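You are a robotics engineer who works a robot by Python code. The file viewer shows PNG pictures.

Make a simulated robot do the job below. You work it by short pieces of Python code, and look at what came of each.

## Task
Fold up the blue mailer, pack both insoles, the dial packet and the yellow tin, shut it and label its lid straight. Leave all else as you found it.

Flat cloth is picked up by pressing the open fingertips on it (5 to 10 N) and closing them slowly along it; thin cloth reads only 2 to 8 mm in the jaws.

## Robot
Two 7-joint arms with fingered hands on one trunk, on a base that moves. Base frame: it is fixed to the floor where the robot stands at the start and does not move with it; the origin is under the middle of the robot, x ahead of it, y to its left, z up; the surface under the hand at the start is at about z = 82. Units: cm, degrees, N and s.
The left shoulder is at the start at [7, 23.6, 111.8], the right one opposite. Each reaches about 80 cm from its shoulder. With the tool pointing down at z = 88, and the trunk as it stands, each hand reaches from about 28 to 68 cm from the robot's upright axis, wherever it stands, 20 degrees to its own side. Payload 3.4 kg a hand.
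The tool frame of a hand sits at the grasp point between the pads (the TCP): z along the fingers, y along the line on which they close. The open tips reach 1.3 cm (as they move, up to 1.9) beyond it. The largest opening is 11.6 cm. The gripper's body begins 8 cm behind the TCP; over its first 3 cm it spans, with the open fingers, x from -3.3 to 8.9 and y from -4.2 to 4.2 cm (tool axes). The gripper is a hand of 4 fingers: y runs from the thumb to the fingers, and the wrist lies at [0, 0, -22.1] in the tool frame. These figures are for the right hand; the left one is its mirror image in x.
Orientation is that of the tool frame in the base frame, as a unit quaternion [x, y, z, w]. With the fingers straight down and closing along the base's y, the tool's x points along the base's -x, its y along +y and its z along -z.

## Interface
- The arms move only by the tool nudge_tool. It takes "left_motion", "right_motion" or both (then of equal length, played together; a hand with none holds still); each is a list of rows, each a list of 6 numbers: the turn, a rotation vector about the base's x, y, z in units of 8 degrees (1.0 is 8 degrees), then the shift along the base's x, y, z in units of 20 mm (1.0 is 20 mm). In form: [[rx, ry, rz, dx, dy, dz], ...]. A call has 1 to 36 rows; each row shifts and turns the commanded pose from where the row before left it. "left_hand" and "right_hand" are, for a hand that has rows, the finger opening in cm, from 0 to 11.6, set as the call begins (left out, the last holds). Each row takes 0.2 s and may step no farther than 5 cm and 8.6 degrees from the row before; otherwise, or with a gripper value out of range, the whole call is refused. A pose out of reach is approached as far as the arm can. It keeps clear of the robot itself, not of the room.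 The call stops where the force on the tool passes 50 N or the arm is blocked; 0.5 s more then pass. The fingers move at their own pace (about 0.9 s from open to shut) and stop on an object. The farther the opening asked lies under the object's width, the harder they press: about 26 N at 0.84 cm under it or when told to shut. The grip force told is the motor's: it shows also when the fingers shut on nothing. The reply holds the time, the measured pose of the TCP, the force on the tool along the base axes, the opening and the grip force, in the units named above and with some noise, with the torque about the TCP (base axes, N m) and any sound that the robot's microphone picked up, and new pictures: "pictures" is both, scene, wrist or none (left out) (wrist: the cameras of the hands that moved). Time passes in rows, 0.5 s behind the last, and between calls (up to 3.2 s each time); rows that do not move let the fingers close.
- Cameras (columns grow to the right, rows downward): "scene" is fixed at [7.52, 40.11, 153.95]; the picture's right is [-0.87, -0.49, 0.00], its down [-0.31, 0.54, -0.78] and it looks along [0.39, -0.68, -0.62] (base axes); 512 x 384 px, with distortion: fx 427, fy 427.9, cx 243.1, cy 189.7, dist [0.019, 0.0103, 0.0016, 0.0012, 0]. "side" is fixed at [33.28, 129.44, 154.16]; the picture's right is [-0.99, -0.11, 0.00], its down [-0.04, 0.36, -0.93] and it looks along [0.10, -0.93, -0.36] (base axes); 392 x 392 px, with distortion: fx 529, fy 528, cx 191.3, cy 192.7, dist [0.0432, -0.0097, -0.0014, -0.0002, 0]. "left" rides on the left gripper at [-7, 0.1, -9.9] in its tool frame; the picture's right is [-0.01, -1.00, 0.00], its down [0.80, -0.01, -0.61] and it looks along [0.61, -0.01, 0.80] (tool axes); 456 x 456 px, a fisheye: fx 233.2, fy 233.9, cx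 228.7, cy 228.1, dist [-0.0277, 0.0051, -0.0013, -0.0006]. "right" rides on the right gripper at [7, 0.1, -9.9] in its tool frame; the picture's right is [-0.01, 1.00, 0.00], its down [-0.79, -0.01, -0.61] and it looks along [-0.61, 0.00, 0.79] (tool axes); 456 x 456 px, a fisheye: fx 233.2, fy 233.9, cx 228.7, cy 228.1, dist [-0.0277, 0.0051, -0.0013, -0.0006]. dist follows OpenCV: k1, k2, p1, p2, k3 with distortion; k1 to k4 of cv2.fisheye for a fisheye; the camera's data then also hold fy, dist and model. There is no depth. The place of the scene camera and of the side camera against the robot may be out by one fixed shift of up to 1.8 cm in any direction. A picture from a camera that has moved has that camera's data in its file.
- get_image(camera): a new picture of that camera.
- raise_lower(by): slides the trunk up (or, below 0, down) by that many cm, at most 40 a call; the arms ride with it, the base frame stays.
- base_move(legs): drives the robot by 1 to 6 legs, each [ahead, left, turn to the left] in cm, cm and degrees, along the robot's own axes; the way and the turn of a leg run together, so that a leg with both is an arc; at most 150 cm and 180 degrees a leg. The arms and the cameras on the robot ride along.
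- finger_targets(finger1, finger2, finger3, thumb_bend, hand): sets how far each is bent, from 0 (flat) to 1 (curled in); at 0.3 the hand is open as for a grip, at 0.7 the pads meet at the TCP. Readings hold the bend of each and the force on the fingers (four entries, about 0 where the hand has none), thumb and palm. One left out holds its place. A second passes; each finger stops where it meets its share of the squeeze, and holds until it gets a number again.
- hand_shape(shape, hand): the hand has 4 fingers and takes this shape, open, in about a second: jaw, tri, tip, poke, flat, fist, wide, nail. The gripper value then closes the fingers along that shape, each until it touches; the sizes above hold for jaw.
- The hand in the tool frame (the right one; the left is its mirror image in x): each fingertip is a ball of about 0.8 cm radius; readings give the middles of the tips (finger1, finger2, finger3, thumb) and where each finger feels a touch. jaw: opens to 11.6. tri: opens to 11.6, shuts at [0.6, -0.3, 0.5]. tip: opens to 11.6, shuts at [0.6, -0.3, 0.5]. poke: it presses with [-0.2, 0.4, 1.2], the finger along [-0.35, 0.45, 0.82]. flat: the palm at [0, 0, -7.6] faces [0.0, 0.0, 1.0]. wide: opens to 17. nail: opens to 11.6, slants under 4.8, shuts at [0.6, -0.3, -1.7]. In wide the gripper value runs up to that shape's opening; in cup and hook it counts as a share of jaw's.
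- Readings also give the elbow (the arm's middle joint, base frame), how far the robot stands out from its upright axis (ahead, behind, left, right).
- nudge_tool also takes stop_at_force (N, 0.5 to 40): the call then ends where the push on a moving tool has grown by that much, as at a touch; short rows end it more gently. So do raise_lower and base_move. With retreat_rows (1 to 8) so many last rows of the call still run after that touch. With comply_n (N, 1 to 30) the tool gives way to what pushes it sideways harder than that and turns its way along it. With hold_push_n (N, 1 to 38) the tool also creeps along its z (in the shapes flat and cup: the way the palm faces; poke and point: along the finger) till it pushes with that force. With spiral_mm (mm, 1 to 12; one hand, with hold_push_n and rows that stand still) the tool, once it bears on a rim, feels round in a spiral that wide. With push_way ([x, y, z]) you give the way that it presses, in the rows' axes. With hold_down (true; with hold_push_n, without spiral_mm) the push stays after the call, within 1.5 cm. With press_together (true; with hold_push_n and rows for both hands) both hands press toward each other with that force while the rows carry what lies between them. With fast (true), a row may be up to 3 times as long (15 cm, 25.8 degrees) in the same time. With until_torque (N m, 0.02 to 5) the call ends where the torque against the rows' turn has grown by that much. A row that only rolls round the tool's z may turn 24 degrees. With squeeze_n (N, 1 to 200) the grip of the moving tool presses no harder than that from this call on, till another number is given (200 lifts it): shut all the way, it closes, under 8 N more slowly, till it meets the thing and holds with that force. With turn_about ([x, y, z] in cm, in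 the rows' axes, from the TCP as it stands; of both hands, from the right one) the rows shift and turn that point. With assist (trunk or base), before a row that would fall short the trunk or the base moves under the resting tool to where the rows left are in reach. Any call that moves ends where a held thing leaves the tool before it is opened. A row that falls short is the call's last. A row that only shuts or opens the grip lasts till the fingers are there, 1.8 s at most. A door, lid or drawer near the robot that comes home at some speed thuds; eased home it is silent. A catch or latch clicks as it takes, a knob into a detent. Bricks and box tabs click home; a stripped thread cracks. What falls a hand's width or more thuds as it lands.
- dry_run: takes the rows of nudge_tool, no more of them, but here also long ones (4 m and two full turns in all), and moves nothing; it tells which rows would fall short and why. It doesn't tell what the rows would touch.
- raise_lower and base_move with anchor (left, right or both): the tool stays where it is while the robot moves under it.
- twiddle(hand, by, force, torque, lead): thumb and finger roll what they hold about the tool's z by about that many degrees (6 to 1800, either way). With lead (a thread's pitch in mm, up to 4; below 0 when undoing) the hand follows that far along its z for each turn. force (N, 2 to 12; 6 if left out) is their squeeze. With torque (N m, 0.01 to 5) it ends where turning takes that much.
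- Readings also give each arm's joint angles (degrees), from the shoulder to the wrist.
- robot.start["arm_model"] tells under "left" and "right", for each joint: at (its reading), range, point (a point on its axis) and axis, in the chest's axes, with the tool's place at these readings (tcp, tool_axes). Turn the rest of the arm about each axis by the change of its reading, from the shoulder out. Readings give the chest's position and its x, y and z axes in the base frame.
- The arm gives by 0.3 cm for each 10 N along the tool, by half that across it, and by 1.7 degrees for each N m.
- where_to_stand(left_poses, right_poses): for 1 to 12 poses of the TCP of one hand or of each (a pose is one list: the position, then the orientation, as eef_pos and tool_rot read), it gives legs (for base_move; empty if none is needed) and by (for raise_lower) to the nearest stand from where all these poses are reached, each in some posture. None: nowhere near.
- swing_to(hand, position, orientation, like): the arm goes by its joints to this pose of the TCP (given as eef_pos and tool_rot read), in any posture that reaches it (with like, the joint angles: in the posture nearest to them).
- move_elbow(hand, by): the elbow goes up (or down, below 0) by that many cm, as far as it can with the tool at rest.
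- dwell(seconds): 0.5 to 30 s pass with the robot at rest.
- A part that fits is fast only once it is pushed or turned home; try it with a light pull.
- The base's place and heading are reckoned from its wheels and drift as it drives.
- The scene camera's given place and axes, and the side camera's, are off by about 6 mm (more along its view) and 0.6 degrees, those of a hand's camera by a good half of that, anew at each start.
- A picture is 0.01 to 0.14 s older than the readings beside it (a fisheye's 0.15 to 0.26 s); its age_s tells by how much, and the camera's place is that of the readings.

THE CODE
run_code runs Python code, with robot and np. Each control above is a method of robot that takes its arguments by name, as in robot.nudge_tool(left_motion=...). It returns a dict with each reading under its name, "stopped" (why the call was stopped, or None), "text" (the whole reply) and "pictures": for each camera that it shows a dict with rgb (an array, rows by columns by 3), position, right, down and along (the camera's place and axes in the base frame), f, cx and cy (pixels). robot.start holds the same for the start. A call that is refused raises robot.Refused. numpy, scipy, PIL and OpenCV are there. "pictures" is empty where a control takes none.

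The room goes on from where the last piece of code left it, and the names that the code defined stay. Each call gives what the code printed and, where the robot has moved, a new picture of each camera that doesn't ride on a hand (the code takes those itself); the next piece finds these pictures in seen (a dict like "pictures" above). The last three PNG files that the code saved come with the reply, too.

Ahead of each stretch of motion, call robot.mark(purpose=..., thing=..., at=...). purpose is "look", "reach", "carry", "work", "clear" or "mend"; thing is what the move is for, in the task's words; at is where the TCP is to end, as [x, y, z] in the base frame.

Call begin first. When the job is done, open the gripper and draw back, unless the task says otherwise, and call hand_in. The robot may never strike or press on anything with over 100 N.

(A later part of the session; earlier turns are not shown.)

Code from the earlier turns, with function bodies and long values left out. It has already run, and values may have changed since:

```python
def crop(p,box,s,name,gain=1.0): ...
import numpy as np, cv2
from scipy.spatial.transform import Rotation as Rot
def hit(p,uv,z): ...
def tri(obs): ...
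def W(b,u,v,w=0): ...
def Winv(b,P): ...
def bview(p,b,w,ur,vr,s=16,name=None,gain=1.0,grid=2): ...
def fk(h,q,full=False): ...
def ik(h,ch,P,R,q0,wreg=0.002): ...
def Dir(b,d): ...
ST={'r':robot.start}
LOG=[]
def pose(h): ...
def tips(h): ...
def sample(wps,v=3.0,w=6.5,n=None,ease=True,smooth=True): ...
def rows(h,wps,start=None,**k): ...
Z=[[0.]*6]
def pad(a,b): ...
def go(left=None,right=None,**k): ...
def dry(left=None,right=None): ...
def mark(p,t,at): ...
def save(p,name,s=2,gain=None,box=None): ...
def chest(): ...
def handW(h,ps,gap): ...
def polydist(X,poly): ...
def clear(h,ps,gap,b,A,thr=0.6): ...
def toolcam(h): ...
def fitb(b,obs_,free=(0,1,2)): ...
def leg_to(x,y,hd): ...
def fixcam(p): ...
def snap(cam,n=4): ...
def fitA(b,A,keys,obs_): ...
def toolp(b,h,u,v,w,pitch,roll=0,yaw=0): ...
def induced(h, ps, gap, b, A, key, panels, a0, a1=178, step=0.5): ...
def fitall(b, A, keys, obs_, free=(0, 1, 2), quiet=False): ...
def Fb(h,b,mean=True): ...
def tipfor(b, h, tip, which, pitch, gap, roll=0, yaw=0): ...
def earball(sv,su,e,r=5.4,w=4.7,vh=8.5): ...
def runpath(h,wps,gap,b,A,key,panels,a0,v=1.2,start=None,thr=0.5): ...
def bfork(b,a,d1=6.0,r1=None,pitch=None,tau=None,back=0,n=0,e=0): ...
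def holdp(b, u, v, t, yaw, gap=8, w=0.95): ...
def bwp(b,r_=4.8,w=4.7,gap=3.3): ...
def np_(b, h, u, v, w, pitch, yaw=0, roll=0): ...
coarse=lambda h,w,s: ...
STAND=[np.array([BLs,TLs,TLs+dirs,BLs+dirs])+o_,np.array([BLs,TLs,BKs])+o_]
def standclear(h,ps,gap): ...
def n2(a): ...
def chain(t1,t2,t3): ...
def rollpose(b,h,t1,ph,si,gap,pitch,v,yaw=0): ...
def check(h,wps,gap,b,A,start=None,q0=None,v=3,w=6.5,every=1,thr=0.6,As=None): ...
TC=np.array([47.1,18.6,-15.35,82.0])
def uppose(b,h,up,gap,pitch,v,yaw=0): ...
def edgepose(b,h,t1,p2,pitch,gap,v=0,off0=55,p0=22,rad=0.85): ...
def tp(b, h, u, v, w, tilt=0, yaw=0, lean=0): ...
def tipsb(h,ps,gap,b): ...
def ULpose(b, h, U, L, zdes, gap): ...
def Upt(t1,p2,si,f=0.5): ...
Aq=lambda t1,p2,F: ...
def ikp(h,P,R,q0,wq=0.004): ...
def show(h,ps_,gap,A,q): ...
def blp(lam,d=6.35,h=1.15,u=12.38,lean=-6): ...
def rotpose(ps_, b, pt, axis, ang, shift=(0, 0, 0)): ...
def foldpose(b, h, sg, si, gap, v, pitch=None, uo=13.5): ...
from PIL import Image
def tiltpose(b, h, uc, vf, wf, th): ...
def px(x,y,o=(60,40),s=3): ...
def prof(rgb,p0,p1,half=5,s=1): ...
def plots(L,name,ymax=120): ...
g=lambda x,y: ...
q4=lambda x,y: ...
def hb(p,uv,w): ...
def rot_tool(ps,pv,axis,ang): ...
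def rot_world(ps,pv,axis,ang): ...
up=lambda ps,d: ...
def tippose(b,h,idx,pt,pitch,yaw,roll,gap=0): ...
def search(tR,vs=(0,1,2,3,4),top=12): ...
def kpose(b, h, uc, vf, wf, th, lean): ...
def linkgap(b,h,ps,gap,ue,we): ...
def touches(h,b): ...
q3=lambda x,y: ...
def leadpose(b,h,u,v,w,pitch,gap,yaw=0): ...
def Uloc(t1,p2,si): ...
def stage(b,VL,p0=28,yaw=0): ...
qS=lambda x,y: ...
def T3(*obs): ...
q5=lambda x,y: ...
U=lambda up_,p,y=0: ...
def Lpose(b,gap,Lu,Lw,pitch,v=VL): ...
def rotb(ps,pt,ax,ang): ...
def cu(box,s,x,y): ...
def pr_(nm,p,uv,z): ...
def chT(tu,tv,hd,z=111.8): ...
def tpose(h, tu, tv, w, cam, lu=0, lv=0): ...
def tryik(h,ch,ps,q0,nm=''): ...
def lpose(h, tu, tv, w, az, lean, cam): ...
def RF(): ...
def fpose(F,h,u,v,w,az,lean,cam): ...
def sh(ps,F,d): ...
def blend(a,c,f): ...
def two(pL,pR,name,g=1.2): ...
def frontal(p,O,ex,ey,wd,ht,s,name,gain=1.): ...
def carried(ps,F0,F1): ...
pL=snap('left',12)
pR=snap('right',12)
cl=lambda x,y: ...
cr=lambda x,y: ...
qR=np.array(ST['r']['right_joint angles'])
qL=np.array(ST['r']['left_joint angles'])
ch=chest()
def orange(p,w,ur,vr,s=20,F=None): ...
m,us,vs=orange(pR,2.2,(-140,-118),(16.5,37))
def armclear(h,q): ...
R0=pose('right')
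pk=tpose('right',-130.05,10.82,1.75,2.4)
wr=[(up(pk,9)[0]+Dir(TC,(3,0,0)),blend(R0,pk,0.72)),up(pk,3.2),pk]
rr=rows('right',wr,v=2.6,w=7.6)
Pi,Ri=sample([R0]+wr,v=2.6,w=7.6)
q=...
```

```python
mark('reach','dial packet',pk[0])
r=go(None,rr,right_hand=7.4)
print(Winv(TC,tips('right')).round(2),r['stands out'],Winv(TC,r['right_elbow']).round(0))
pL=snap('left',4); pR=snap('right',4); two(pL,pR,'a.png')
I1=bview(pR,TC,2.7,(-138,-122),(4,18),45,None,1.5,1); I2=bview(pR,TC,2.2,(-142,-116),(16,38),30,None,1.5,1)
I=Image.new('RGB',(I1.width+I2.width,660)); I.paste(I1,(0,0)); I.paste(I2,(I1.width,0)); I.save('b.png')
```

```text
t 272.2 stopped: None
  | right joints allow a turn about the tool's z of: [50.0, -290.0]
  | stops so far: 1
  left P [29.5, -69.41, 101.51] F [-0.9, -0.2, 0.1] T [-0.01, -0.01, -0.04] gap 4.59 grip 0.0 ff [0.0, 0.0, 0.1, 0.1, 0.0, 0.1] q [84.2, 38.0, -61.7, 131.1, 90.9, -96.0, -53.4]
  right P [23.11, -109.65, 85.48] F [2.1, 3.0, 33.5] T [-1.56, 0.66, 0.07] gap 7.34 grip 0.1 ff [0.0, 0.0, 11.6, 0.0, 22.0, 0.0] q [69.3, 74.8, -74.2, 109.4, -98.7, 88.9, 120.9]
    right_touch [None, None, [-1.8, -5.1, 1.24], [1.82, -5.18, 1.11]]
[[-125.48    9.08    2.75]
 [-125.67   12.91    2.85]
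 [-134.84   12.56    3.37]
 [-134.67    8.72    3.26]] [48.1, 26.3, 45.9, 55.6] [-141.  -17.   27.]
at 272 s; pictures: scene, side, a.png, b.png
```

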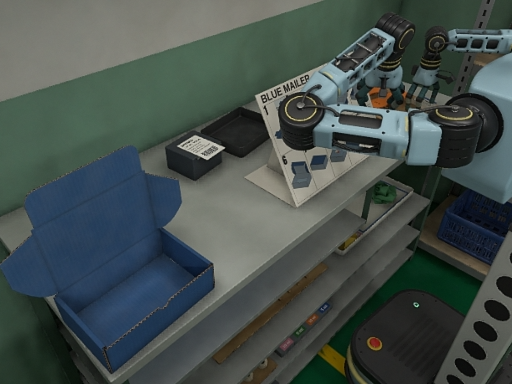

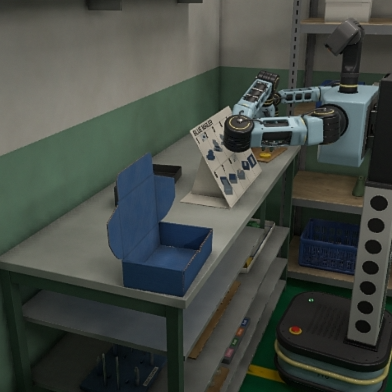

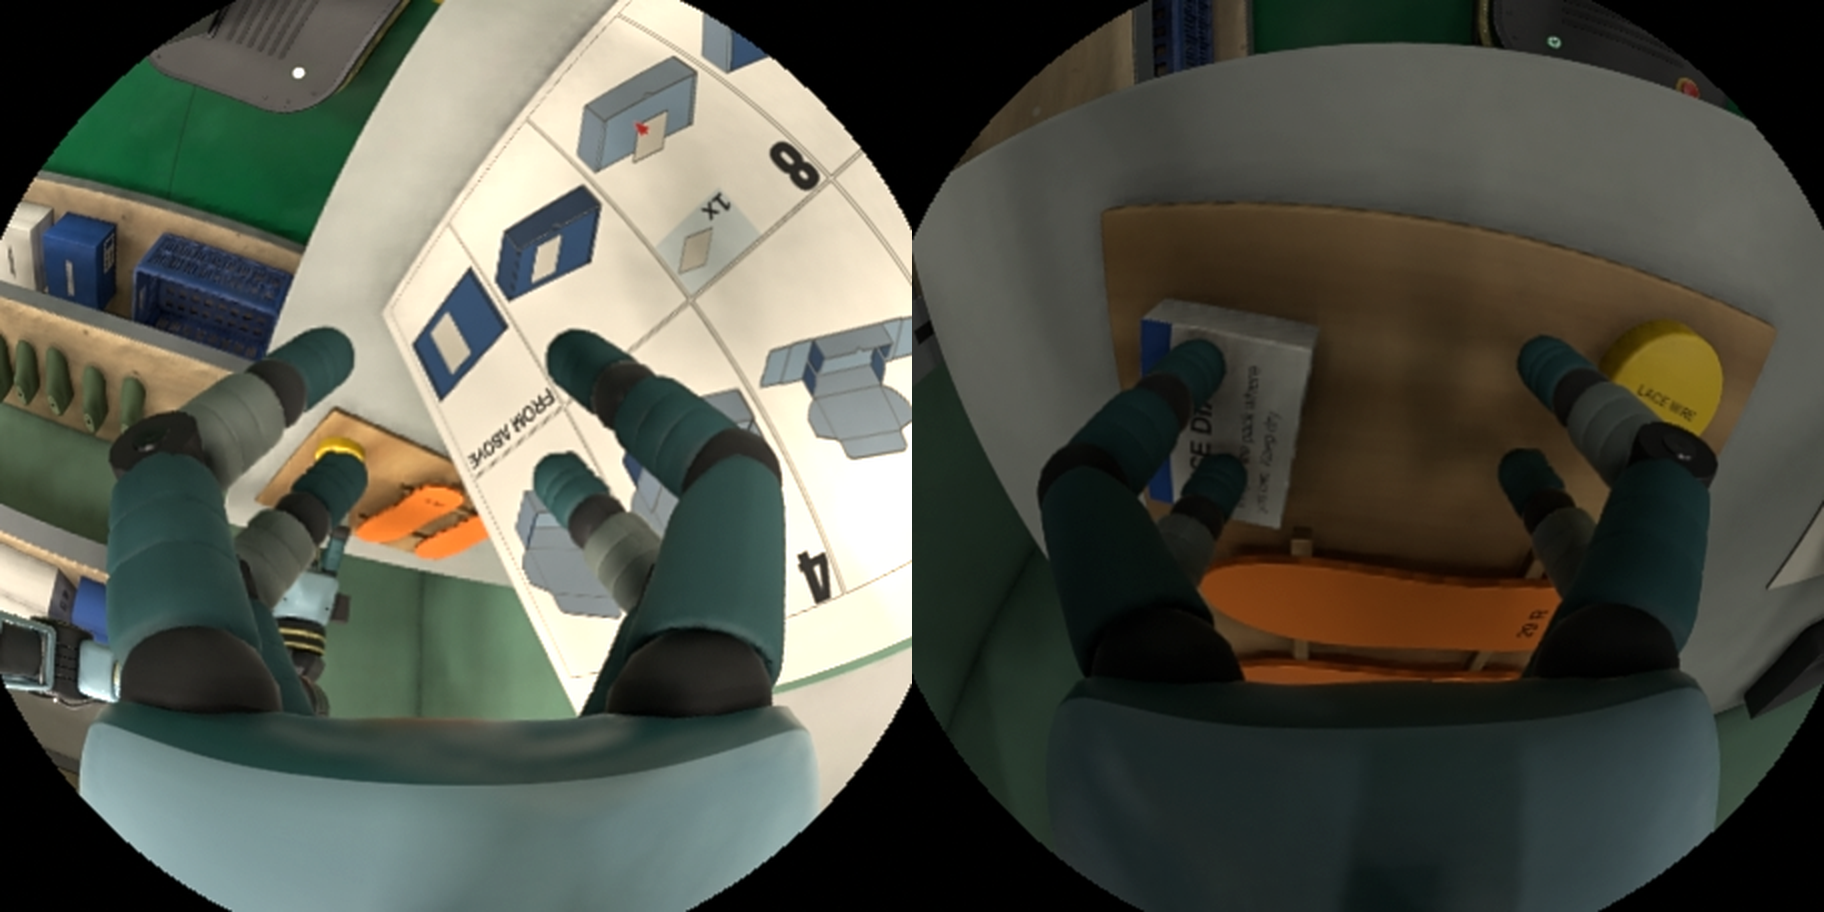

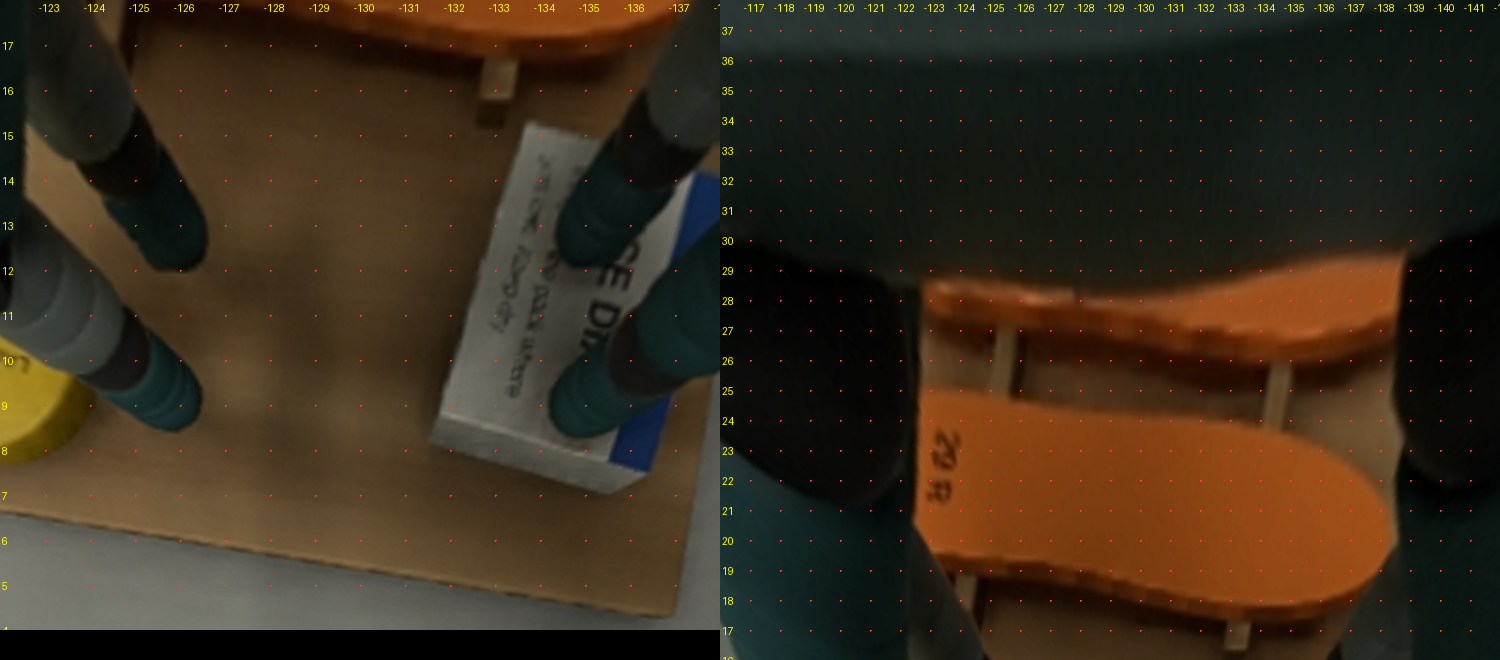

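```python
print(ST['r']['text']); print(LOG[-2]['chest position'],LOG[-2]['right_eef_pos'])
print(np.round(np.array(rr),2))
pR2=snap('right',8)
I1=bview(pR2,TC,2.0,(-142,-112),(2,26),30,None,1.7,2); I1.save('a.png'); print(Winv(TC,pR2['position']))
I2=bview(pR2,TC,0.5,(-142,-112),(2,26),30,'b.png',1.7,2)
pS=snap('scene',6); pD=snap('side',8); crop(pD,(240,120,310,175),14,'c.png',1.2)
```

```text
clock: 272.2
left_eef_pos: [29.5, -69.41, 101.51]
left_tool_rot: [0.778, -0.605, 0.134, 0.105]
left_force: [-0.9, -0.2, 0.1]
left_wrist_torque: [-0.01, -0.01, -0.04]
left_finger_gap: 4.59
left_grasp_force: 0.0
left_shape: jaw
left_bend: [0.54, 0.54, 0.54, 0.54]
left_finger forces: [0.0, 0.0, 0.1, 0.1, 0.0, 0.1]
left_fingertips: [[-1.87, 3.11, 0.5], [1.88, 3.15, 0.4], [1.92, -3.07, 0.4], [-1.84, -3.09, 0.51]]
left_joint angles: [84.2, 38.0, -61.7, 131.1, 90.9, -96.0, -53.4]
left_elbow: [36.77, -36.07, 110.85]
right_eef_pos: [23.11, -109.65, 85.48]
right_tool_rot: [0.154, 0.988, -0.024, -0.002]
right_force: [2.1, 3.0, 33.5]
right_wrist_torque: [-1.56, 0.66, 0.07]
right_finger_gap: 7.34
right_grasp_force: 0.1
right_shape: jaw
right_bend: [0.45, 0.45, 0.43, 0.47]
right_finger forces: [0.0, 0.0, 11.6, 0.0, 22.0, 0.0]
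right_fingertips: [[1.92, 4.5, 0.51], [-1.91, 4.46, 0.42], [-1.94, -4.73, 0.34], [1.9, -4.71, 0.44]]
right_touch: [-, -, [-1.8, -5.1, 1.24], [1.82, -5.18, 1.11]]
right_joint angles: [69.3, 74.8, -74.2, 109.4, -98.7, 88.9, 120.9]
right_elbow: [-6.44, -113.08, 108.73]
right joints allow a turn about the tool's z of: [50.0, -290.0]
trunk travel left (down, up): [-62.3, 31.7]
robot x, y, heading: [-4.68, -61.02, -20.7]
stands out: [48.1, 26.3, 45.9, 55.6]
chest position: [-4.8, -60.85, 111.63]
chest axes: [[0.9347, -0.3554, 0.0009], [0.3554, 0.9347, -0.0032], [0.0003, 0.0033, 1.0]]
stops so far: 1
[-4.45, -61.22, 111.58] [23.6, -95.16, 102.07]
[[ 0.04  0.02 -0.46  0.03 -0.44 -0.17]
 [ 0.08  0.04 -0.93  0.04 -0.84 -0.38]
 [ 0.08  0.04 -0.93  0.03 -0.79 -0.44]
 [ 0.08  0.04 -0.93  0.02 -0.74 -0.49]
 [ 0.08  0.04 -0.93  0.01 -0.7  -0.53]
 [ 0.08  0.04 -0.93  0.01 -0.65 -0.57]
 [ 0.08  0.04 -0.93  0.   -0.6  -0.6 ]
 [ 0.08  0.04 -0.93  0.   -0.56 -0.63]
 [ 0.08  0.04 -0.93  0.   -0.52 -0.65]
 [ 0.08  0.04 -0.93 -0.09 -0.58 -0.76]
 [ 0.08  0.04 -0.93 -0.17 -0.53 -0.87]
 [ 0.08  0.04 -0.93 -0.12 -0.3  -0.98]
 [ 0.02  0.01 -0.23 -0.01 -0.01 -1.22]
 [ 0.    0.    0.    0.    0.   -0.64]]
[-129.54107174    4.01123963   13.43460041]
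at 272 s; pictures: a.png, b.png, c.png
```

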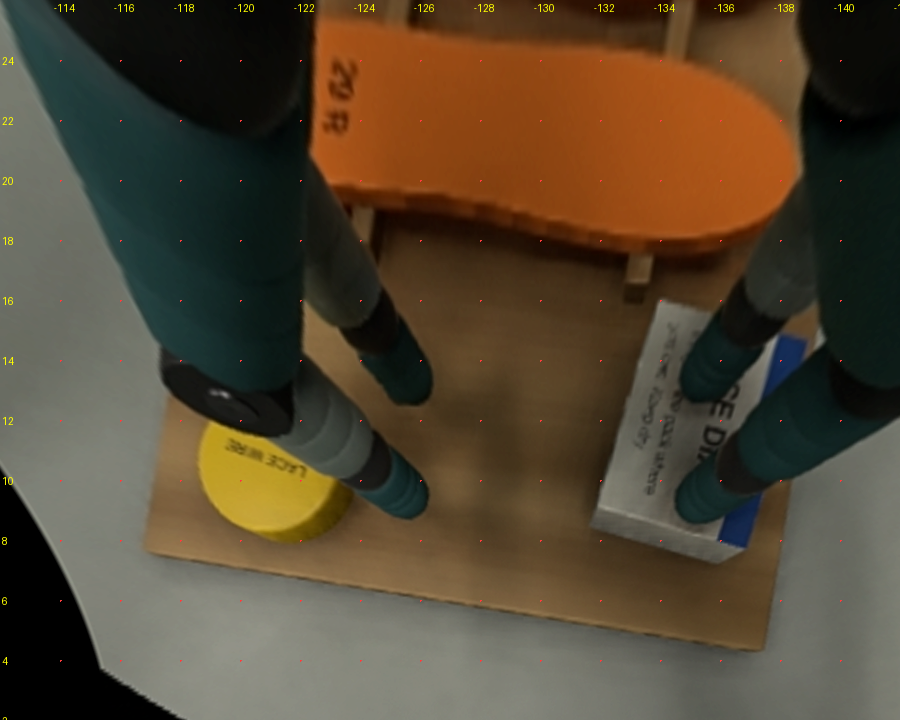

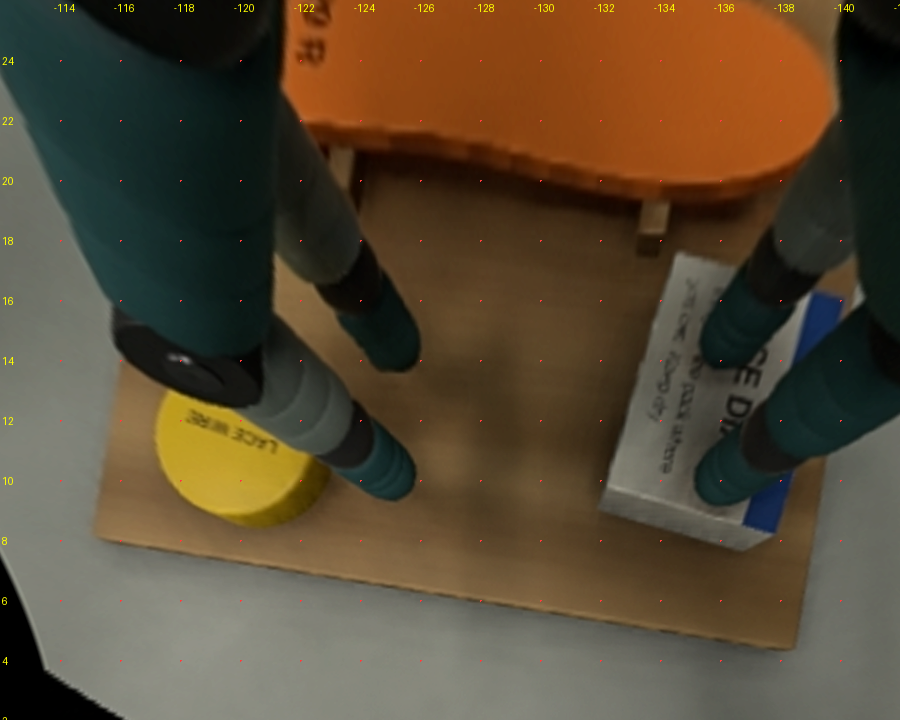

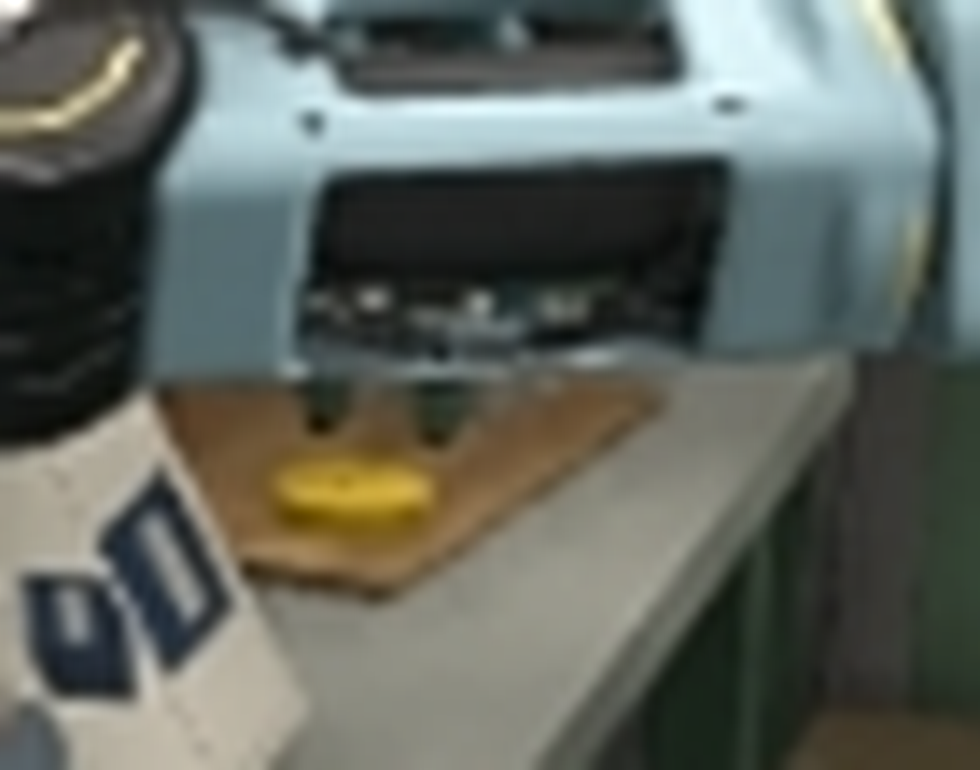

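```python
pk2=tpose('right',-134.9,11.55,1.75,16.0)
wr=[up(pk,2.4),(up(pk,3.2)[0]+Dir(TC,(-2.2,0.3,0)),blend(pk,pk2,0.45)),up(pk2,3.0)]
rr=rows('right',wr,start=pk,v=1.8,w=6); print(len(rr))
mark('mend','dial packet',up(pk2,3.0)[0])
r=go(None,rr)
print(Winv(TC,tips('right')).round(2),r['stands out'],Winv(TC,r['right_elbow']).round(0))
pR=snap('right',6); 
I1=bview(pR,TC,2.6,(-142,-126),(4,20),45,None,1.6,1); I2=bview(pR,TC,0.5,(-142,-112),(2,26),30,None,1.6,2)
I=Image.new('RGB',(I1.width+I2.width,720)); I.paste(I1,(0,0)); I.paste(I2,(I1.width,0)); I.save('b.png'); print(Winv(TC,pR['position']))
```

```text
6
t 273.9 stopped: None
  | right joints allow a turn about the tool's z of: [40.0, -290.0]
  | stops so far: 1
  left P [29.51, -69.73, 101.54] F [-0.1, -0.2, -0.1] T [0.04, 0.0, -0.02] gap 4.59 grip 0.0 ff [0.0, 0.1, 0.1, 0.0, 0.0, 0.1] q [84.4, 37.9, -61.5, 131.3, 91.2, -96.2, -53.1]
  right P [22.44, -114.61, 87.11] F [0.4, -0.1, -0.2] T [-0.03, 0.02, 0.02] gap 7.31 grip 0.0 ff [0.0, 0.0, 0.0, 0.1, 0.1, 0.0] q [70.0, 77.9, -71.2, 102.1, -93.9, 89.9, 123.8]
[[-130.13   10.86    4.63]
 [-131.21   14.53    4.71]
 [-139.79   12.04    4.66]
 [-138.81    8.52    4.68]] [49.1, 26.3, 45.4, 56.2] [-142.  -18.   28.]
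[-133.21912651    4.79733443   15.12299585]
at 274 s; pictures: scene, side, b.png
```

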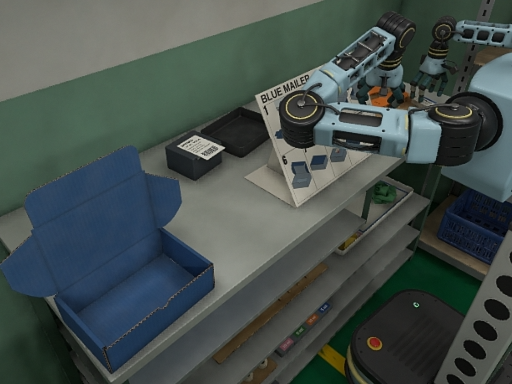

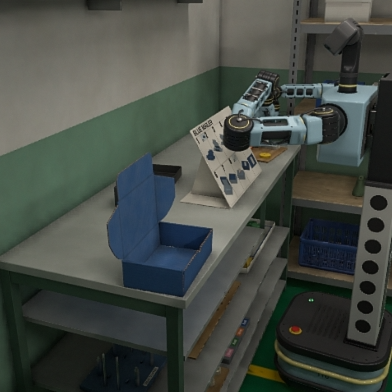

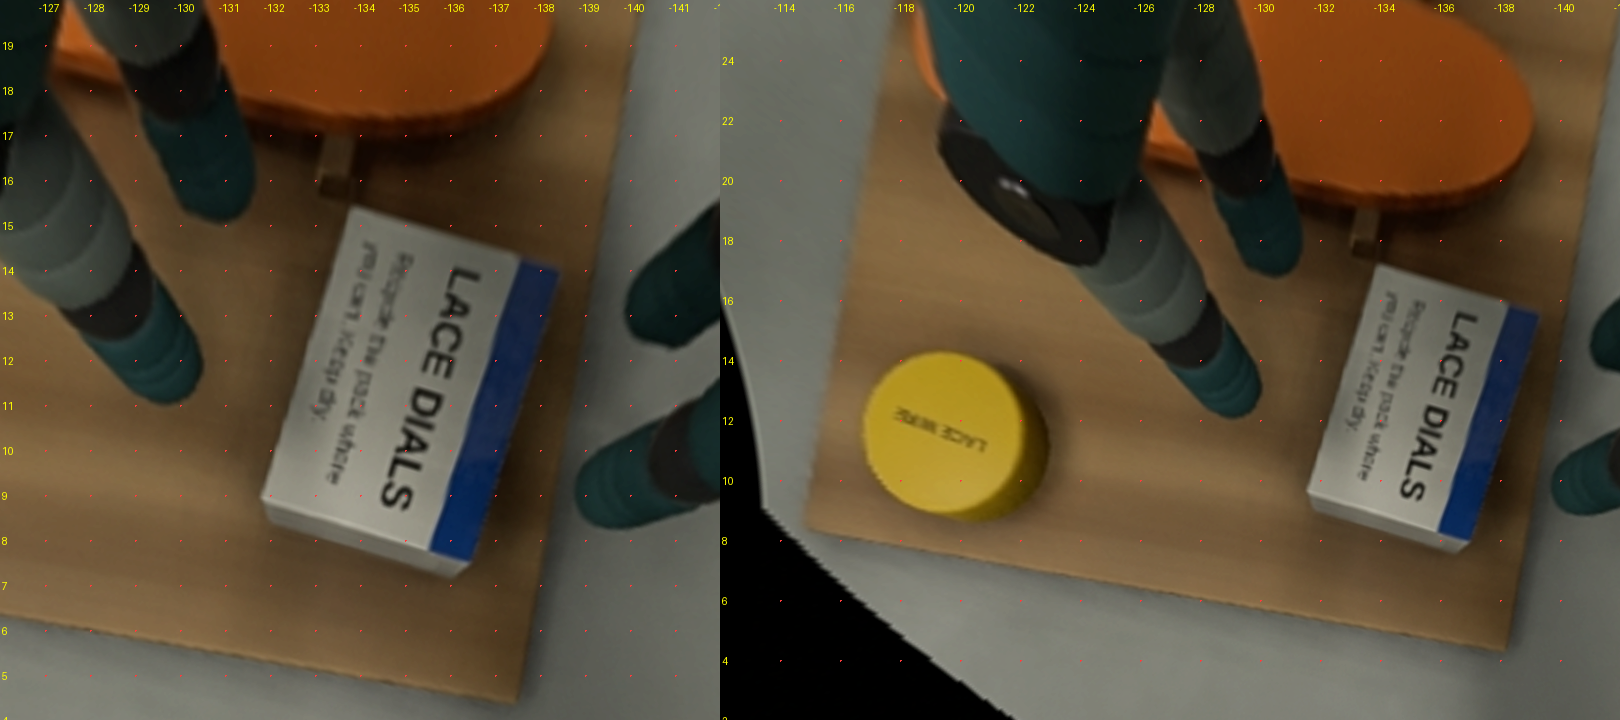

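```python
pk3=tpose('right',-135.0,11.55,1.8,17.0)
mark('reach','dial packet',pk3[0])
r=go(None,rows('right',[pk3],start=up(pk2,3.0),n=3))
print(Winv(TC,tips('right')).round(2))
if abs(r['right_force'][2])<3:
    r=go(None,Z,right_hand=4.0,squeeze_n=10)
    print(r['right_fingertips'],Winv(TC,tips('right')).round(2))
pR=snap('right',4); save(pR,'a.png',2,1.6)
```

```text
t 275.5 stopped: None
  | right joints allow a turn about the tool's z of: [40.0, -290.0]
  | stops so far: 1
  left P [29.51, -69.73, 101.53] F [0.7, -0.3, -0.2] T [-0.01, -0.01, 0.0] gap 4.59 grip 0.1 ff [0.1, 0.1, 0.1, 0.0, 0.0, 0.1] q [84.4, 37.9, -61.5, 131.3, 91.2, -96.2, -53.1]
  right P [22.29, -114.74, 84.32] F [0.6, -0.1, 0.4] T [-0.01, 0.02, -0.01] gap 7.31 grip 0.0 ff [0.0, 0.1, 0.0, 0.0, 0.0, 0.1] q [66.9, 77.7, -72.8, 101.5, -95.8, 85.6, 124.7]
[[-130.29   10.84    1.82]
 [-131.44   14.5     1.91]
 [-139.97   11.83    1.89]
 [-138.92    8.33    1.9 ]]
t 276.7 stopped: None
  | right joints allow a turn about the tool's z of: [40.0, -290.0]
  | stops so far: 1
  left P [29.51, -69.73, 101.53] F [0.5, 0.3, -0.3] T [0.01, 0.02, 0.01] gap 4.59 grip 0.0 ff [0.0, 0.1, 0.0, 0.0, 0.0, 0.0] q [84.4, 37.9, -61.5, 131.3, 91.2, -96.2, -53.1]
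    left_mean force [-0.25, -0.13, -0.08]
  right P [22.33, -114.7, 84.33] F [0.2, -0.2, 0.0] T [0.02, -0.01, -0.02] gap 4.51 grip 10.0 ff [8.4, 8.0, 7.7, 0.0, 8.4, 0.0] q [66.9, 77.6, -72.7, 101.5, -95.8, 85.6, 124.8]
    right_mean force [0.0, 0.16, 0.03]
    right_touch [[1.85, 2.45, 0.39], [-1.92, 2.43, 0.37], [-1.89, -2.41, 0.41], [1.78, -2.44, 0.51]]
[[1.97, 2.94, 0.39], [-1.86, 3.14, 0.44], [-1.96, -3.02, 0.36], [1.79, -2.97, 0.47]] [[-131.71   10.37    1.95]
 [-132.64   14.09    1.89]
 [-138.56   12.4     1.96]
 [-137.42    8.82    1.86]]
at 277 s; pictures: scene, side, a.png
```

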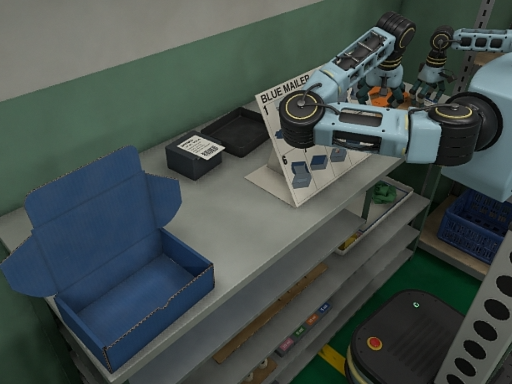

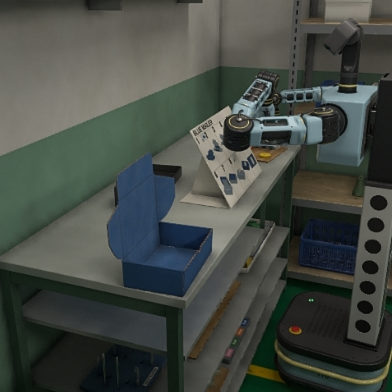

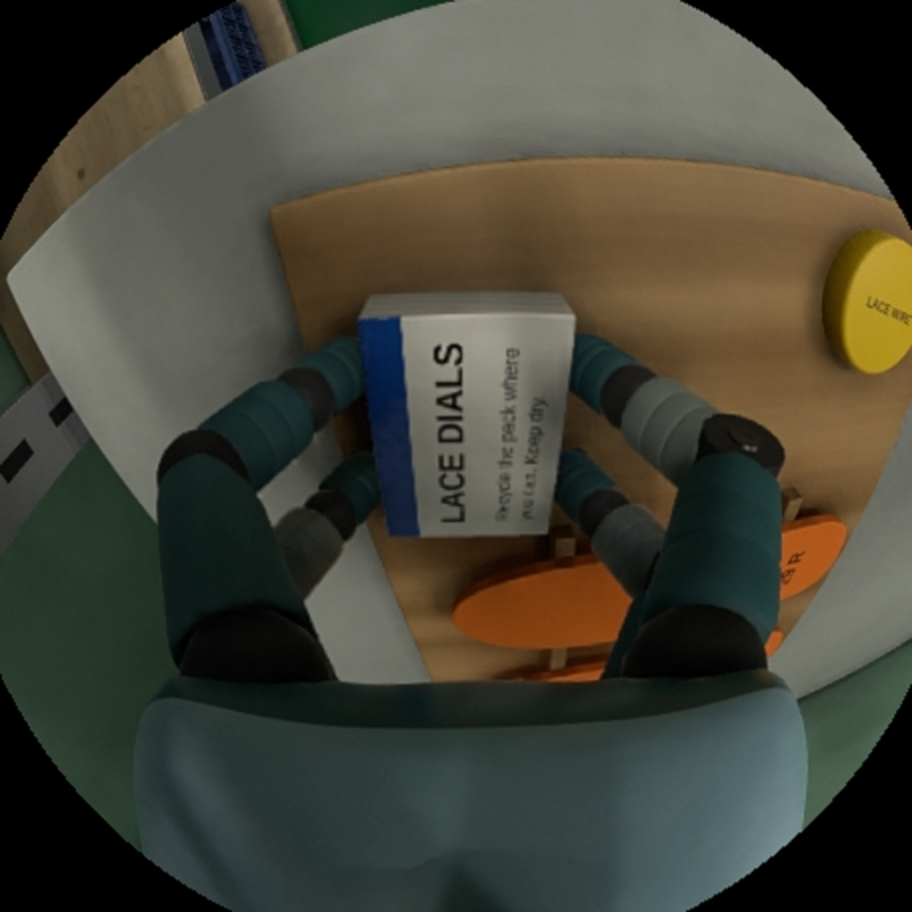

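```python
def armpts(h,q):
    T,Rt,pts=fk(h,q,True); c_=chest(); pts=[c_[1]@p_+c_[0] for p_ in pts]
    X=np.vstack([pts[1]+(pts[3]-pts[1])*f for f in np.linspace(0,1,8)]+[pts[3]+(pts[5]-pts[3])*f for f in np.linspace(0,1,10)]); r=np.r_[np.full(8,6.5),np.linspace(6.5,5,10)]
    return X,r
def pair(rl,rr,gl,gr,sl=None,sr=None,every=1,box=None):
    rl,rr=pad(rl,rr); S={'left':sl or pose('left'),'right':sr or pose('right')}; q={h:np.array(ST['r'][h+'_joint angles']) for h in S}; g={'left':gl,'right':gr}
    for i in range(len(rl)):
        B_={}; s=''
        for h,rw in (('left',rl[i]),('right',rr[i])):
            S[h]=(S[h][0]+np.array(rw[3:])*2,Rot.from_rotvec(np.radians(np.array(rw[:3])*8)).as_matrix()@S[h][1])
            q[h],e1,e2,el=ik(h,chest(),*S[h],q[h]); X,r_,N=handW(h,S[h],g[h]); Xa,ra=armpts(h,q[h]); B_[h]=(np.vstack([X,Xa]),np.r_[r_,ra])
            st=(np.min([polydist(B_[h][0],pl_) for pl_ in STAND],0)-B_[h][1]).min()
            s+='%s %s e%.1f st%.1f q%s '%(h[0],Winv(TC if box is None else box[0],S[h][0]).round(1),e1,st,q[h].round(0).astype(int))
            if box is not None: s+=str(clear(h,S[h],g[h],*box))
        d=np.linalg.norm(B_['left'][0][:,None]-B_['right'][0][None],axis=2)-B_['left'][1][:,None]-B_['right'][1][None]
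        if i%every==0 or i==len(rl)-1: print(s,'mut %.1f'%d.min())
    return S
def lowpair(h,F,u,v,w,az,lean):
    # the pair of tips on the camera's side has its middle at (u,v,w); the wrist leans toward the camera's side
    ps=fpose(F,h,u,v,w,az,lean,az); x=-1.9 if h=='left' else 1.9
    return ps[0]-ps[1][:,0]*x,ps[1]
hA=tpose('right',-130.3,30.85,4.7,-83)
wr=[up(pk3,2.5),(W(TC,-134,15,7.3),blend(pk3,hA,0.27)),(W(TC,-131.3,26.5,7.3),blend(pk3,hA,0.78)),hA]
tin=lowpair('left',TC,-120.35,11.0,1.5,60,27); L0=pose('left'); hT=(tin[0]-tin[1][:,2]*3.5,tin[1])
wl=[(W(TC,-98,4.5,17.5),blend(L0,tin,0.35)),(W(TC,-110,6.5,13),blend(L0,tin,0.75)),hT]
rr=rows('right',wr,start=pk3,n=16); rl=Z*2+rows('left',wl,n=14)
print(np.linalg.norm(np.array(rr)[:,:3],axis=1).max()*8,np.linalg.norm(np.array(rl)[:,3:],axis=1).max()*2)
pair(rl,rr,7,4.5,sr=pk3); d=dry(rl,rr)
```

```text
7.025646369161743 2.691525500741207
l [-89.8   6.4  19.5] e0.0 st5.5 q[ 84  38 -62 131  91 -96 -54] r [-135.    11.6    3.9] e0.0 st26.0 q[ 69  77 -72 101 -95  88 125]  mut 26.8
l [-89.8   6.4  19.5] e0.0 st5.5 q[ 84  38 -62 131  91 -96 -54] r [-134.9   11.8    5.5] e0.0 st26.1 q[ 70  77 -71 101 -94  91 120]  mut 26.8
l [-91.1   5.9  19.3] e0.0 st5.8 q[ 84  35 -63 130  90 -96 -52] r [-134.7   12.6    6.4] e0.0 st26.0 q[ 71  75 -70  99 -94  93 113]  mut 25.7
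l [-93.6   5.1  18.7] e0.0 st6.2 q[ 85  30 -65 130  87 -95 -48] r [-134.4   13.7    7. ] e0.0 st25.7 q[ 73  72 -70  97 -95  94 106]  mut 23.7
l [-96.1   4.5  18.1] e0.0 st6.4 q[ 85  26 -68 128  84 -94 -45] r [-134.    14.9    7.3] e0.0 st25.3 q[ 74  70 -70  94 -95  95  99]  mut 22.0
l [-98.7   4.6  17.3] e0.0 st6.0 q[ 85  21 -70 125  80 -92 -44] r [-133.7   16.2    7.3] e0.0 st24.9 q[ 74  67 -70  91 -96  95  91]  mut 20.9
l [-101.2    4.8   16.5] e0.0 st5.4 q[ 85  16 -73 121  77 -91 -43] r [-133.3   17.7    7.3] e0.0 st24.6 q[ 75  63 -71  87 -97  96  84]  mut 20.3
l [-103.8    5.2   15.6] e0.0 st4.7 q[ 85  12 -75 116  74 -89 -43] r [-132.9   19.3    7.3] e0.0 st24.4 q[ 76  60 -71  83 -98  96  76]  mut 19.4
l [-106.2    5.6   14.7] e0.0 st4.6 q[ 85   8 -77 111  72 -87 -43] r [-132.6   21.     7.3] e0.0 st24.4 q[ 77  56 -72  78 -98  96  68]  mut 18.2
l [-108.7    6.2   13.6] e0.0 st4.4 q[ 84   4 -79 106  70 -85 -44] r [-132.2   22.7    7.3] e0.0 st24.4 q[ 79  52 -73  72 -99  96  59]  mut 16.9
l [-111.     6.8   12.5] e0.0 st4.7 q[ 84   0 -80 101  68 -83 -45] r [-131.8   24.4    7.3] e0.0 st24.1 q[  80   48  -73   67 -100   96   50]  mut 15.4
l [-113.3    7.5   11.2] e0.0 st5.2 q[ 83  -4 -82  95  66 -80 -47] r [-131.4   25.9    7.3] e0.0 st23.9 q[  81   44  -74   60 -101   95   41]  mut 13.7
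l [-115.4    8.4    9.8] e0.0 st6.5 q[ 82  -7 -83  88  65 -77 -49] r [-131.1   27.4    7.2] e0.0 st23.7 q[  82   39  -75   54 -101   95   32]  mut 11.1
l [-117.4    9.4    8.3] e0.0 st7.8 q[ 81 -11 -85  81  64 -74 -51] r [-130.8   28.8    6.5] e0.0 st23.0 q[  83   35  -75   46 -102   94   22]  mut 8.7
l [-119.3   10.4    6.7] e0.0 st8.3 q[ 80 -15 -86  73  63 -71 -54] r [-130.5   30.2    5.6] e0.0 st21.8 q[  83   29  -76   36 -102   92   11]  mut 6.0
l [-120.3   10.9    5.9] e0.0 st8.6 q[ 79 -17 -87  69  63 -70 -56] r [-130.3   30.8    5.2] e0.0 st20.9 q[  84   26  -76   30 -102   91    5]  mut 3.8
dry [16, 16] every row is in reach
left fingertips at the last pose, as now bent (base frame): [[22.5, -99.6, 86.6], [23.3, -102.8, 88.5], [29.3, -101.3, 88.5], [28.5, -98.1, 86.7]]
right fingertips at the last pose, as now bent (base frame): [[38.8, -115.9, 86.8], [40.1, -112.3, 86.8], [45.8, -114.7, 86.8], [44.4, -118.1, 86.8]]
at 277 s; pictures: scene, side
```

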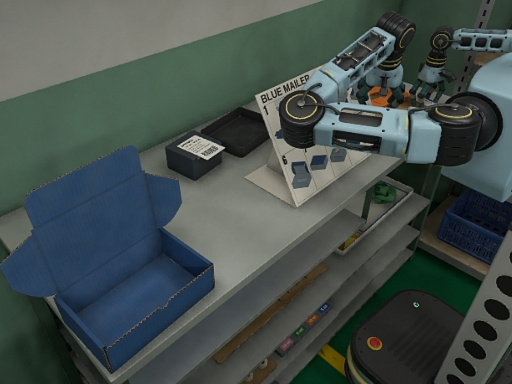

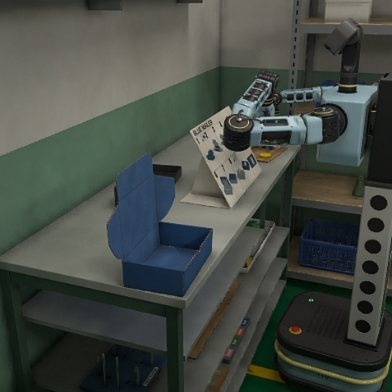

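```python
tin=lowpair('left',TC,-120.35,11.0,1.5,60,30); hT=(tin[0]-tin[1][:,2]*3.5,tin[1])
wl=[(W(TC,-98,4.2,17.5),blend(L0,tin,0.35)),(W(TC,-110,6.0,13),blend(L0,tin,0.75)),hT]
rl=Z*2+rows('left',wl,n=14); pair(rl,rr,7,4.5,sr=pk3,every=5)
mark('carry','dial packet',hA[0])
r=go(rl,rr,left_hand=7.0)
print(Winv(TC,tips('right')).round(2),Winv(TC,tips('left')).round(2),r['stands out'],Winv(TC,r['right_elbow']).round(0))
pL=snap('left',6); pR=snap('right',6); two(pL,pR,'a.png',1.3)
I1=bview(pL,TC,1.7,(-128,-112),(3,19),45,None,1.1,1); I2=bview(pR,TC,2.2,(-142,-118),(16,40),30,None,1.6,1)
I=Image.new('RGB',(I1.width+I2.width,720)); I.paste(I1,(0,0)); I.paste(I2,(I1.width,0)); I.save('b.png'); print(Winv(TC,pR['position']),Winv(TC,pL['position']))
```

```text
l [-89.8   6.4  19.5] e0.0 st5.5 q[ 84  38 -62 131  91 -96 -54] r [-135.    11.6    3.9] e0.0 st26.0 q[ 69  77 -72 101 -95  88 125]  mut 26.8
l [-98.6   4.2  17.3] e0.0 st6.3 q[ 85  21 -70 126  79 -92 -43] r [-133.7   16.2    7.3] e0.0 st24.9 q[ 74  67 -70  91 -96  95  91]  mut 20.7
l [-111.     6.3   12.5] e0.0 st5.0 q[ 83   1 -81 104  65 -81 -43] r [-131.8   24.4    7.3] e0.0 st24.1 q[  80   48  -73   67 -100   96   50]  mut 15.1
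l [-120.1   10.8    5.9] e0.0 st7.9 q[ 78 -15 -87  74  60 -68 -53] r [-130.3   30.8    5.2] e0.0 st20.9 q[  84   26  -76   30 -102   91    5]  mut 4.8
t 281.4 stopped: None
  | left joints allow a turn about the tool's z of: [120.0, -140.0]
  | right joints allow a turn about the tool's z of: [160.0, -180.0]
  | stops so far: 1
  left P [25.75, -100.15, 87.84] F [0.7, 0.4, 0.2] T [0.04, -0.02, 0.0] gap 6.91 grip 0.0 ff [0.0, 0.0, 0.0, 0.0, 0.1, 0.0] q [77.4, -14.7, -86.6, 75.0, 58.6, -68.4, -52.8]
  right P [42.36, -115.23, 87.15] F [0.4, -0.9, -0.6] T [-0.02, -0.03, -0.02] gap 4.52 grip 9.2 ff [8.3, 8.0, 7.7, 0.0, 8.4, 0.0] q [84.0, 28.1, -77.6, 34.8, -101.2, 91.0, 7.6]
    right_touch [[1.94, 2.53, 0.39], [-1.91, 2.47, 0.4], [-1.9, -2.39, 0.34], [1.83, -2.53, 0.39]]
[[-131.9    27.7     4.77]
 [-128.08   27.97    4.7 ]
 [-128.74   34.09    4.78]
 [-132.46   33.58    4.69]] [[-121.09    6.5     4.52]
 [-123.9     7.98    6.44]
 [-119.64   15.48    6.41]
 [-116.87   13.93    4.51]] [69.6, 26.3, 29.8, 43.4] [-128.    0.   27.]
[-137.24694601   30.15671191   15.23356916] [-111.20824121    5.7771285    10.70038277]
at 281 s; pictures: scene, side, a.png, b.png
```

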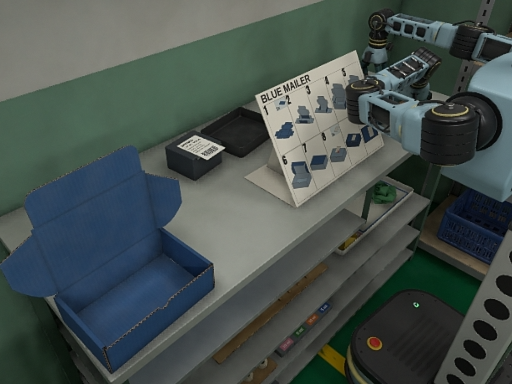

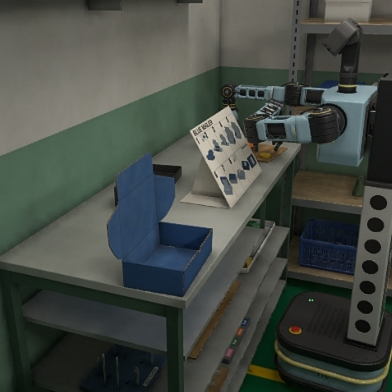

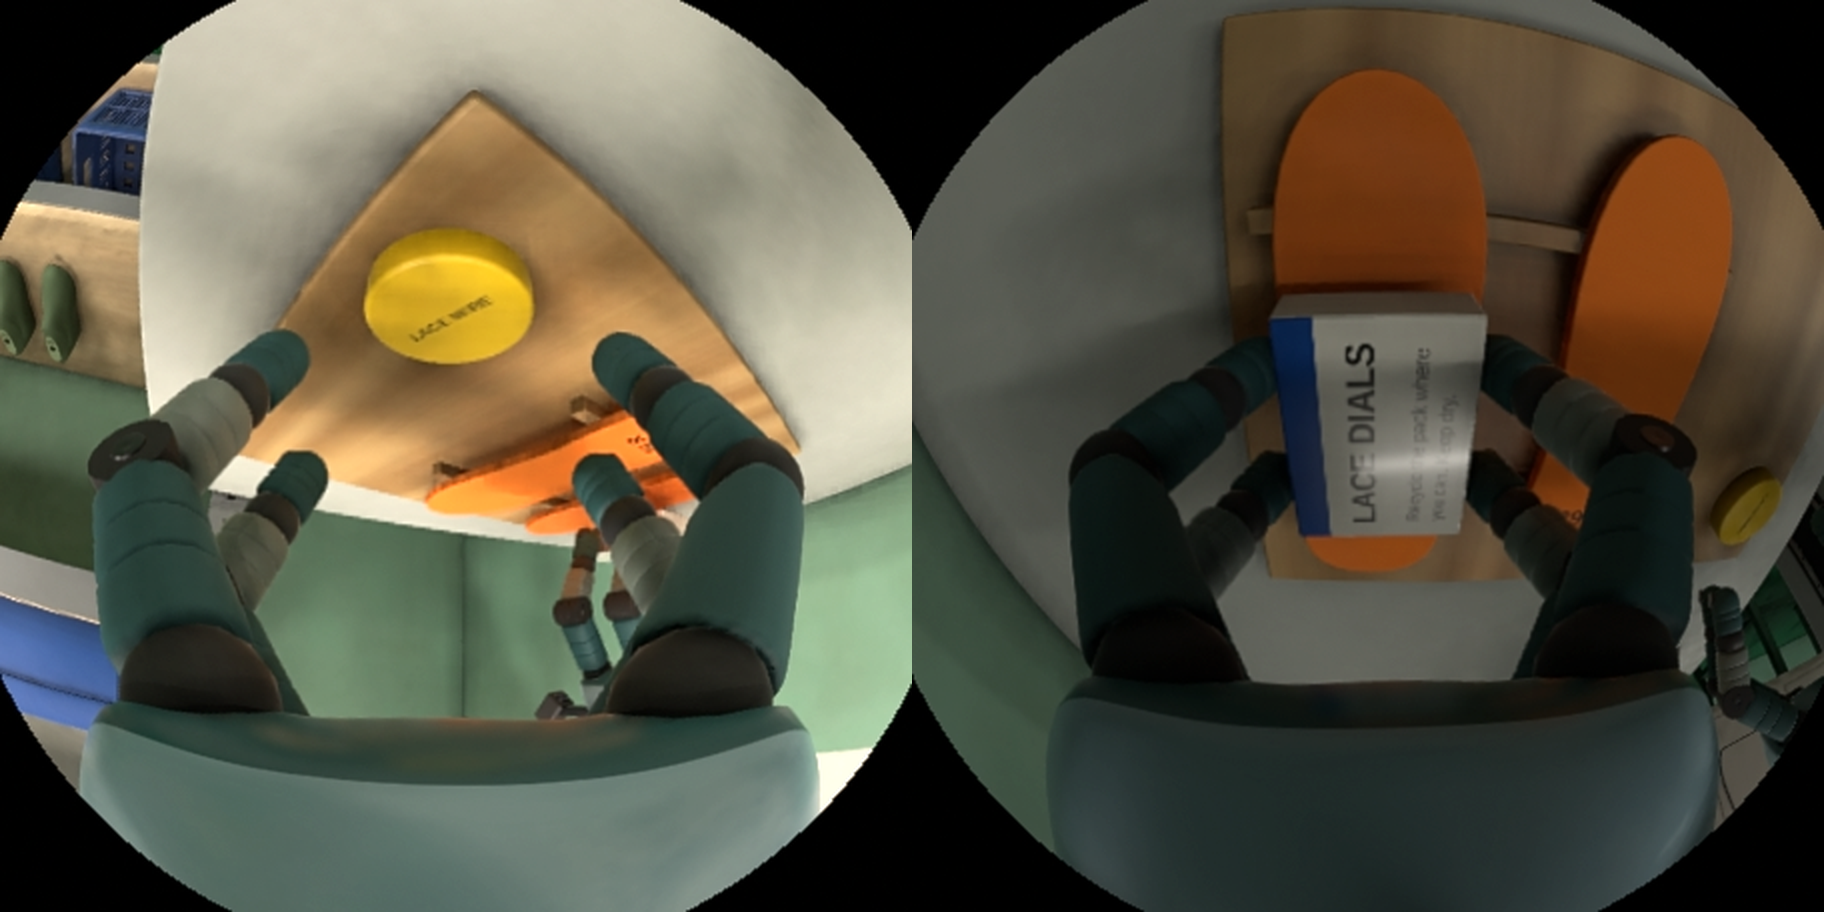

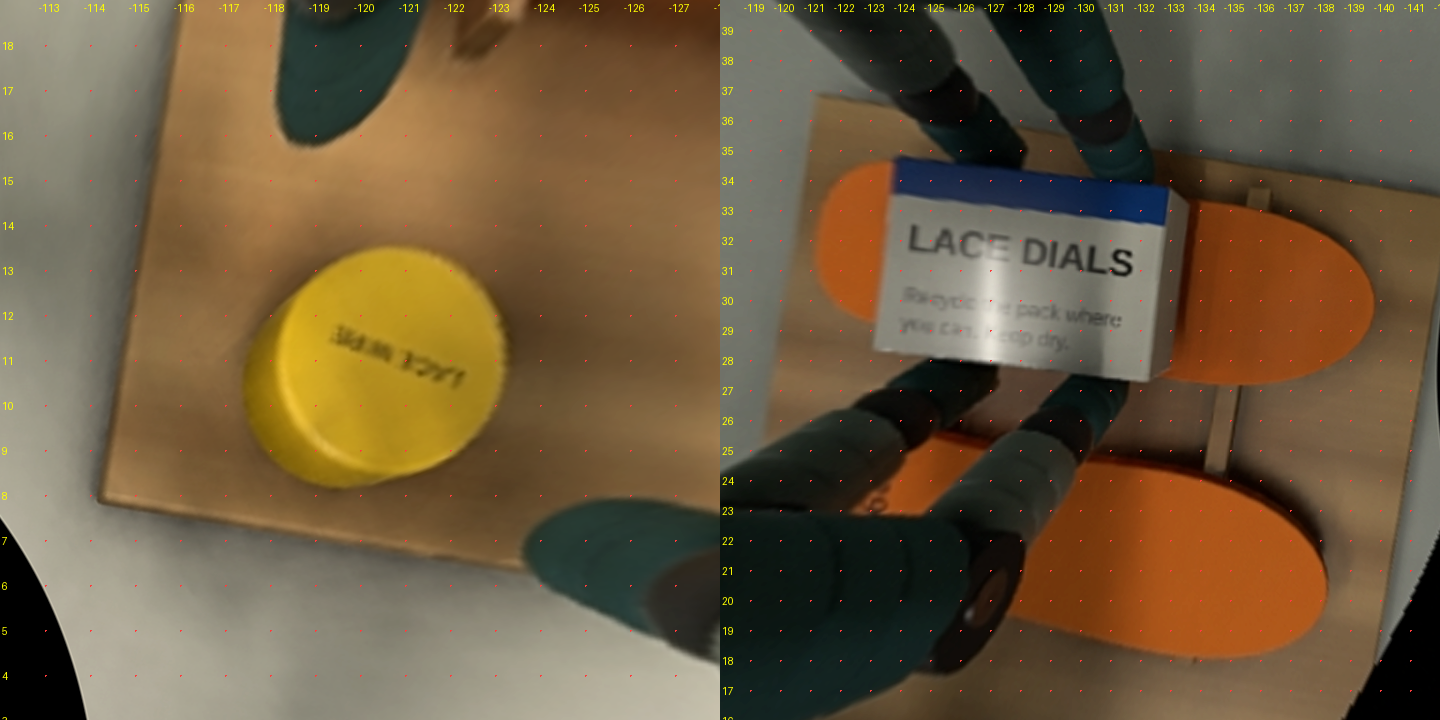

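```python
tin2=lowpair('left',TC,-120.5,10.98,1.47,60,30)
sA=tpose('right',-130.35,30.87,3.48,-83.5)
mark('carry','dial packet',sA[0])
r=go(rows('left',[tin2],start=hT,n=4),rows('right',[sA],start=hA,n=4))
print(Winv(TC,tips('right')).round(2),Winv(TC,tips('left')).round(2))
pL=snap('left',3); pR=snap('right',3); two(pL,pR,'a.png',1.3)
```

```text
t 283.6 stopped: None
  | left joints allow a turn about the tool's z of: [120.0, -90.0]
  | right joints allow a turn about the tool's z of: [160.0, -170.0]
  | stops so far: 1
  left P [26.17, -101.91, 85.11] F [0.0, 2.9, 7.1] T [0.14, -0.03, -0.05] gap 6.9 grip 0.1 ff [3.0, 0.0, 0.1, 0.0, 3.8, 0.0] q [74.7, -18.8, -88.4, 66.2, 57.9, -64.5, -56.3]
    left_touch [[-2.34, 4.76, 1.25], None, None, [-2.31, -4.69, 1.28]]
  right P [42.14, -115.33, 86.03] F [-0.4, -0.5, 0.5] T [-0.01, 0.0, -0.05] gap 4.52 grip 10.4 ff [8.3, 7.9, 7.9, 0.0, 8.3, 0.0] q [82.7, 28.1, -77.4, 34.2, -101.0, 89.5, 6.5]
    right_touch [[1.92, 2.55, 0.36], [-1.87, 2.47, 0.38], [-1.87, -2.34, 0.35], [1.85, -2.5, 0.41]]
[[-132.08   27.52    3.63]
 [-128.26   27.76    3.6 ]
 [-128.86   33.9     3.68]
 [-132.58   33.42    3.55]] [[-122.55    7.39    1.82]
 [-125.49    8.85    3.7 ]
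 [-121.24   16.35    3.68]
 [-118.45   14.8     1.8 ]]
at 284 s; pictures: scene, side, a.png
```

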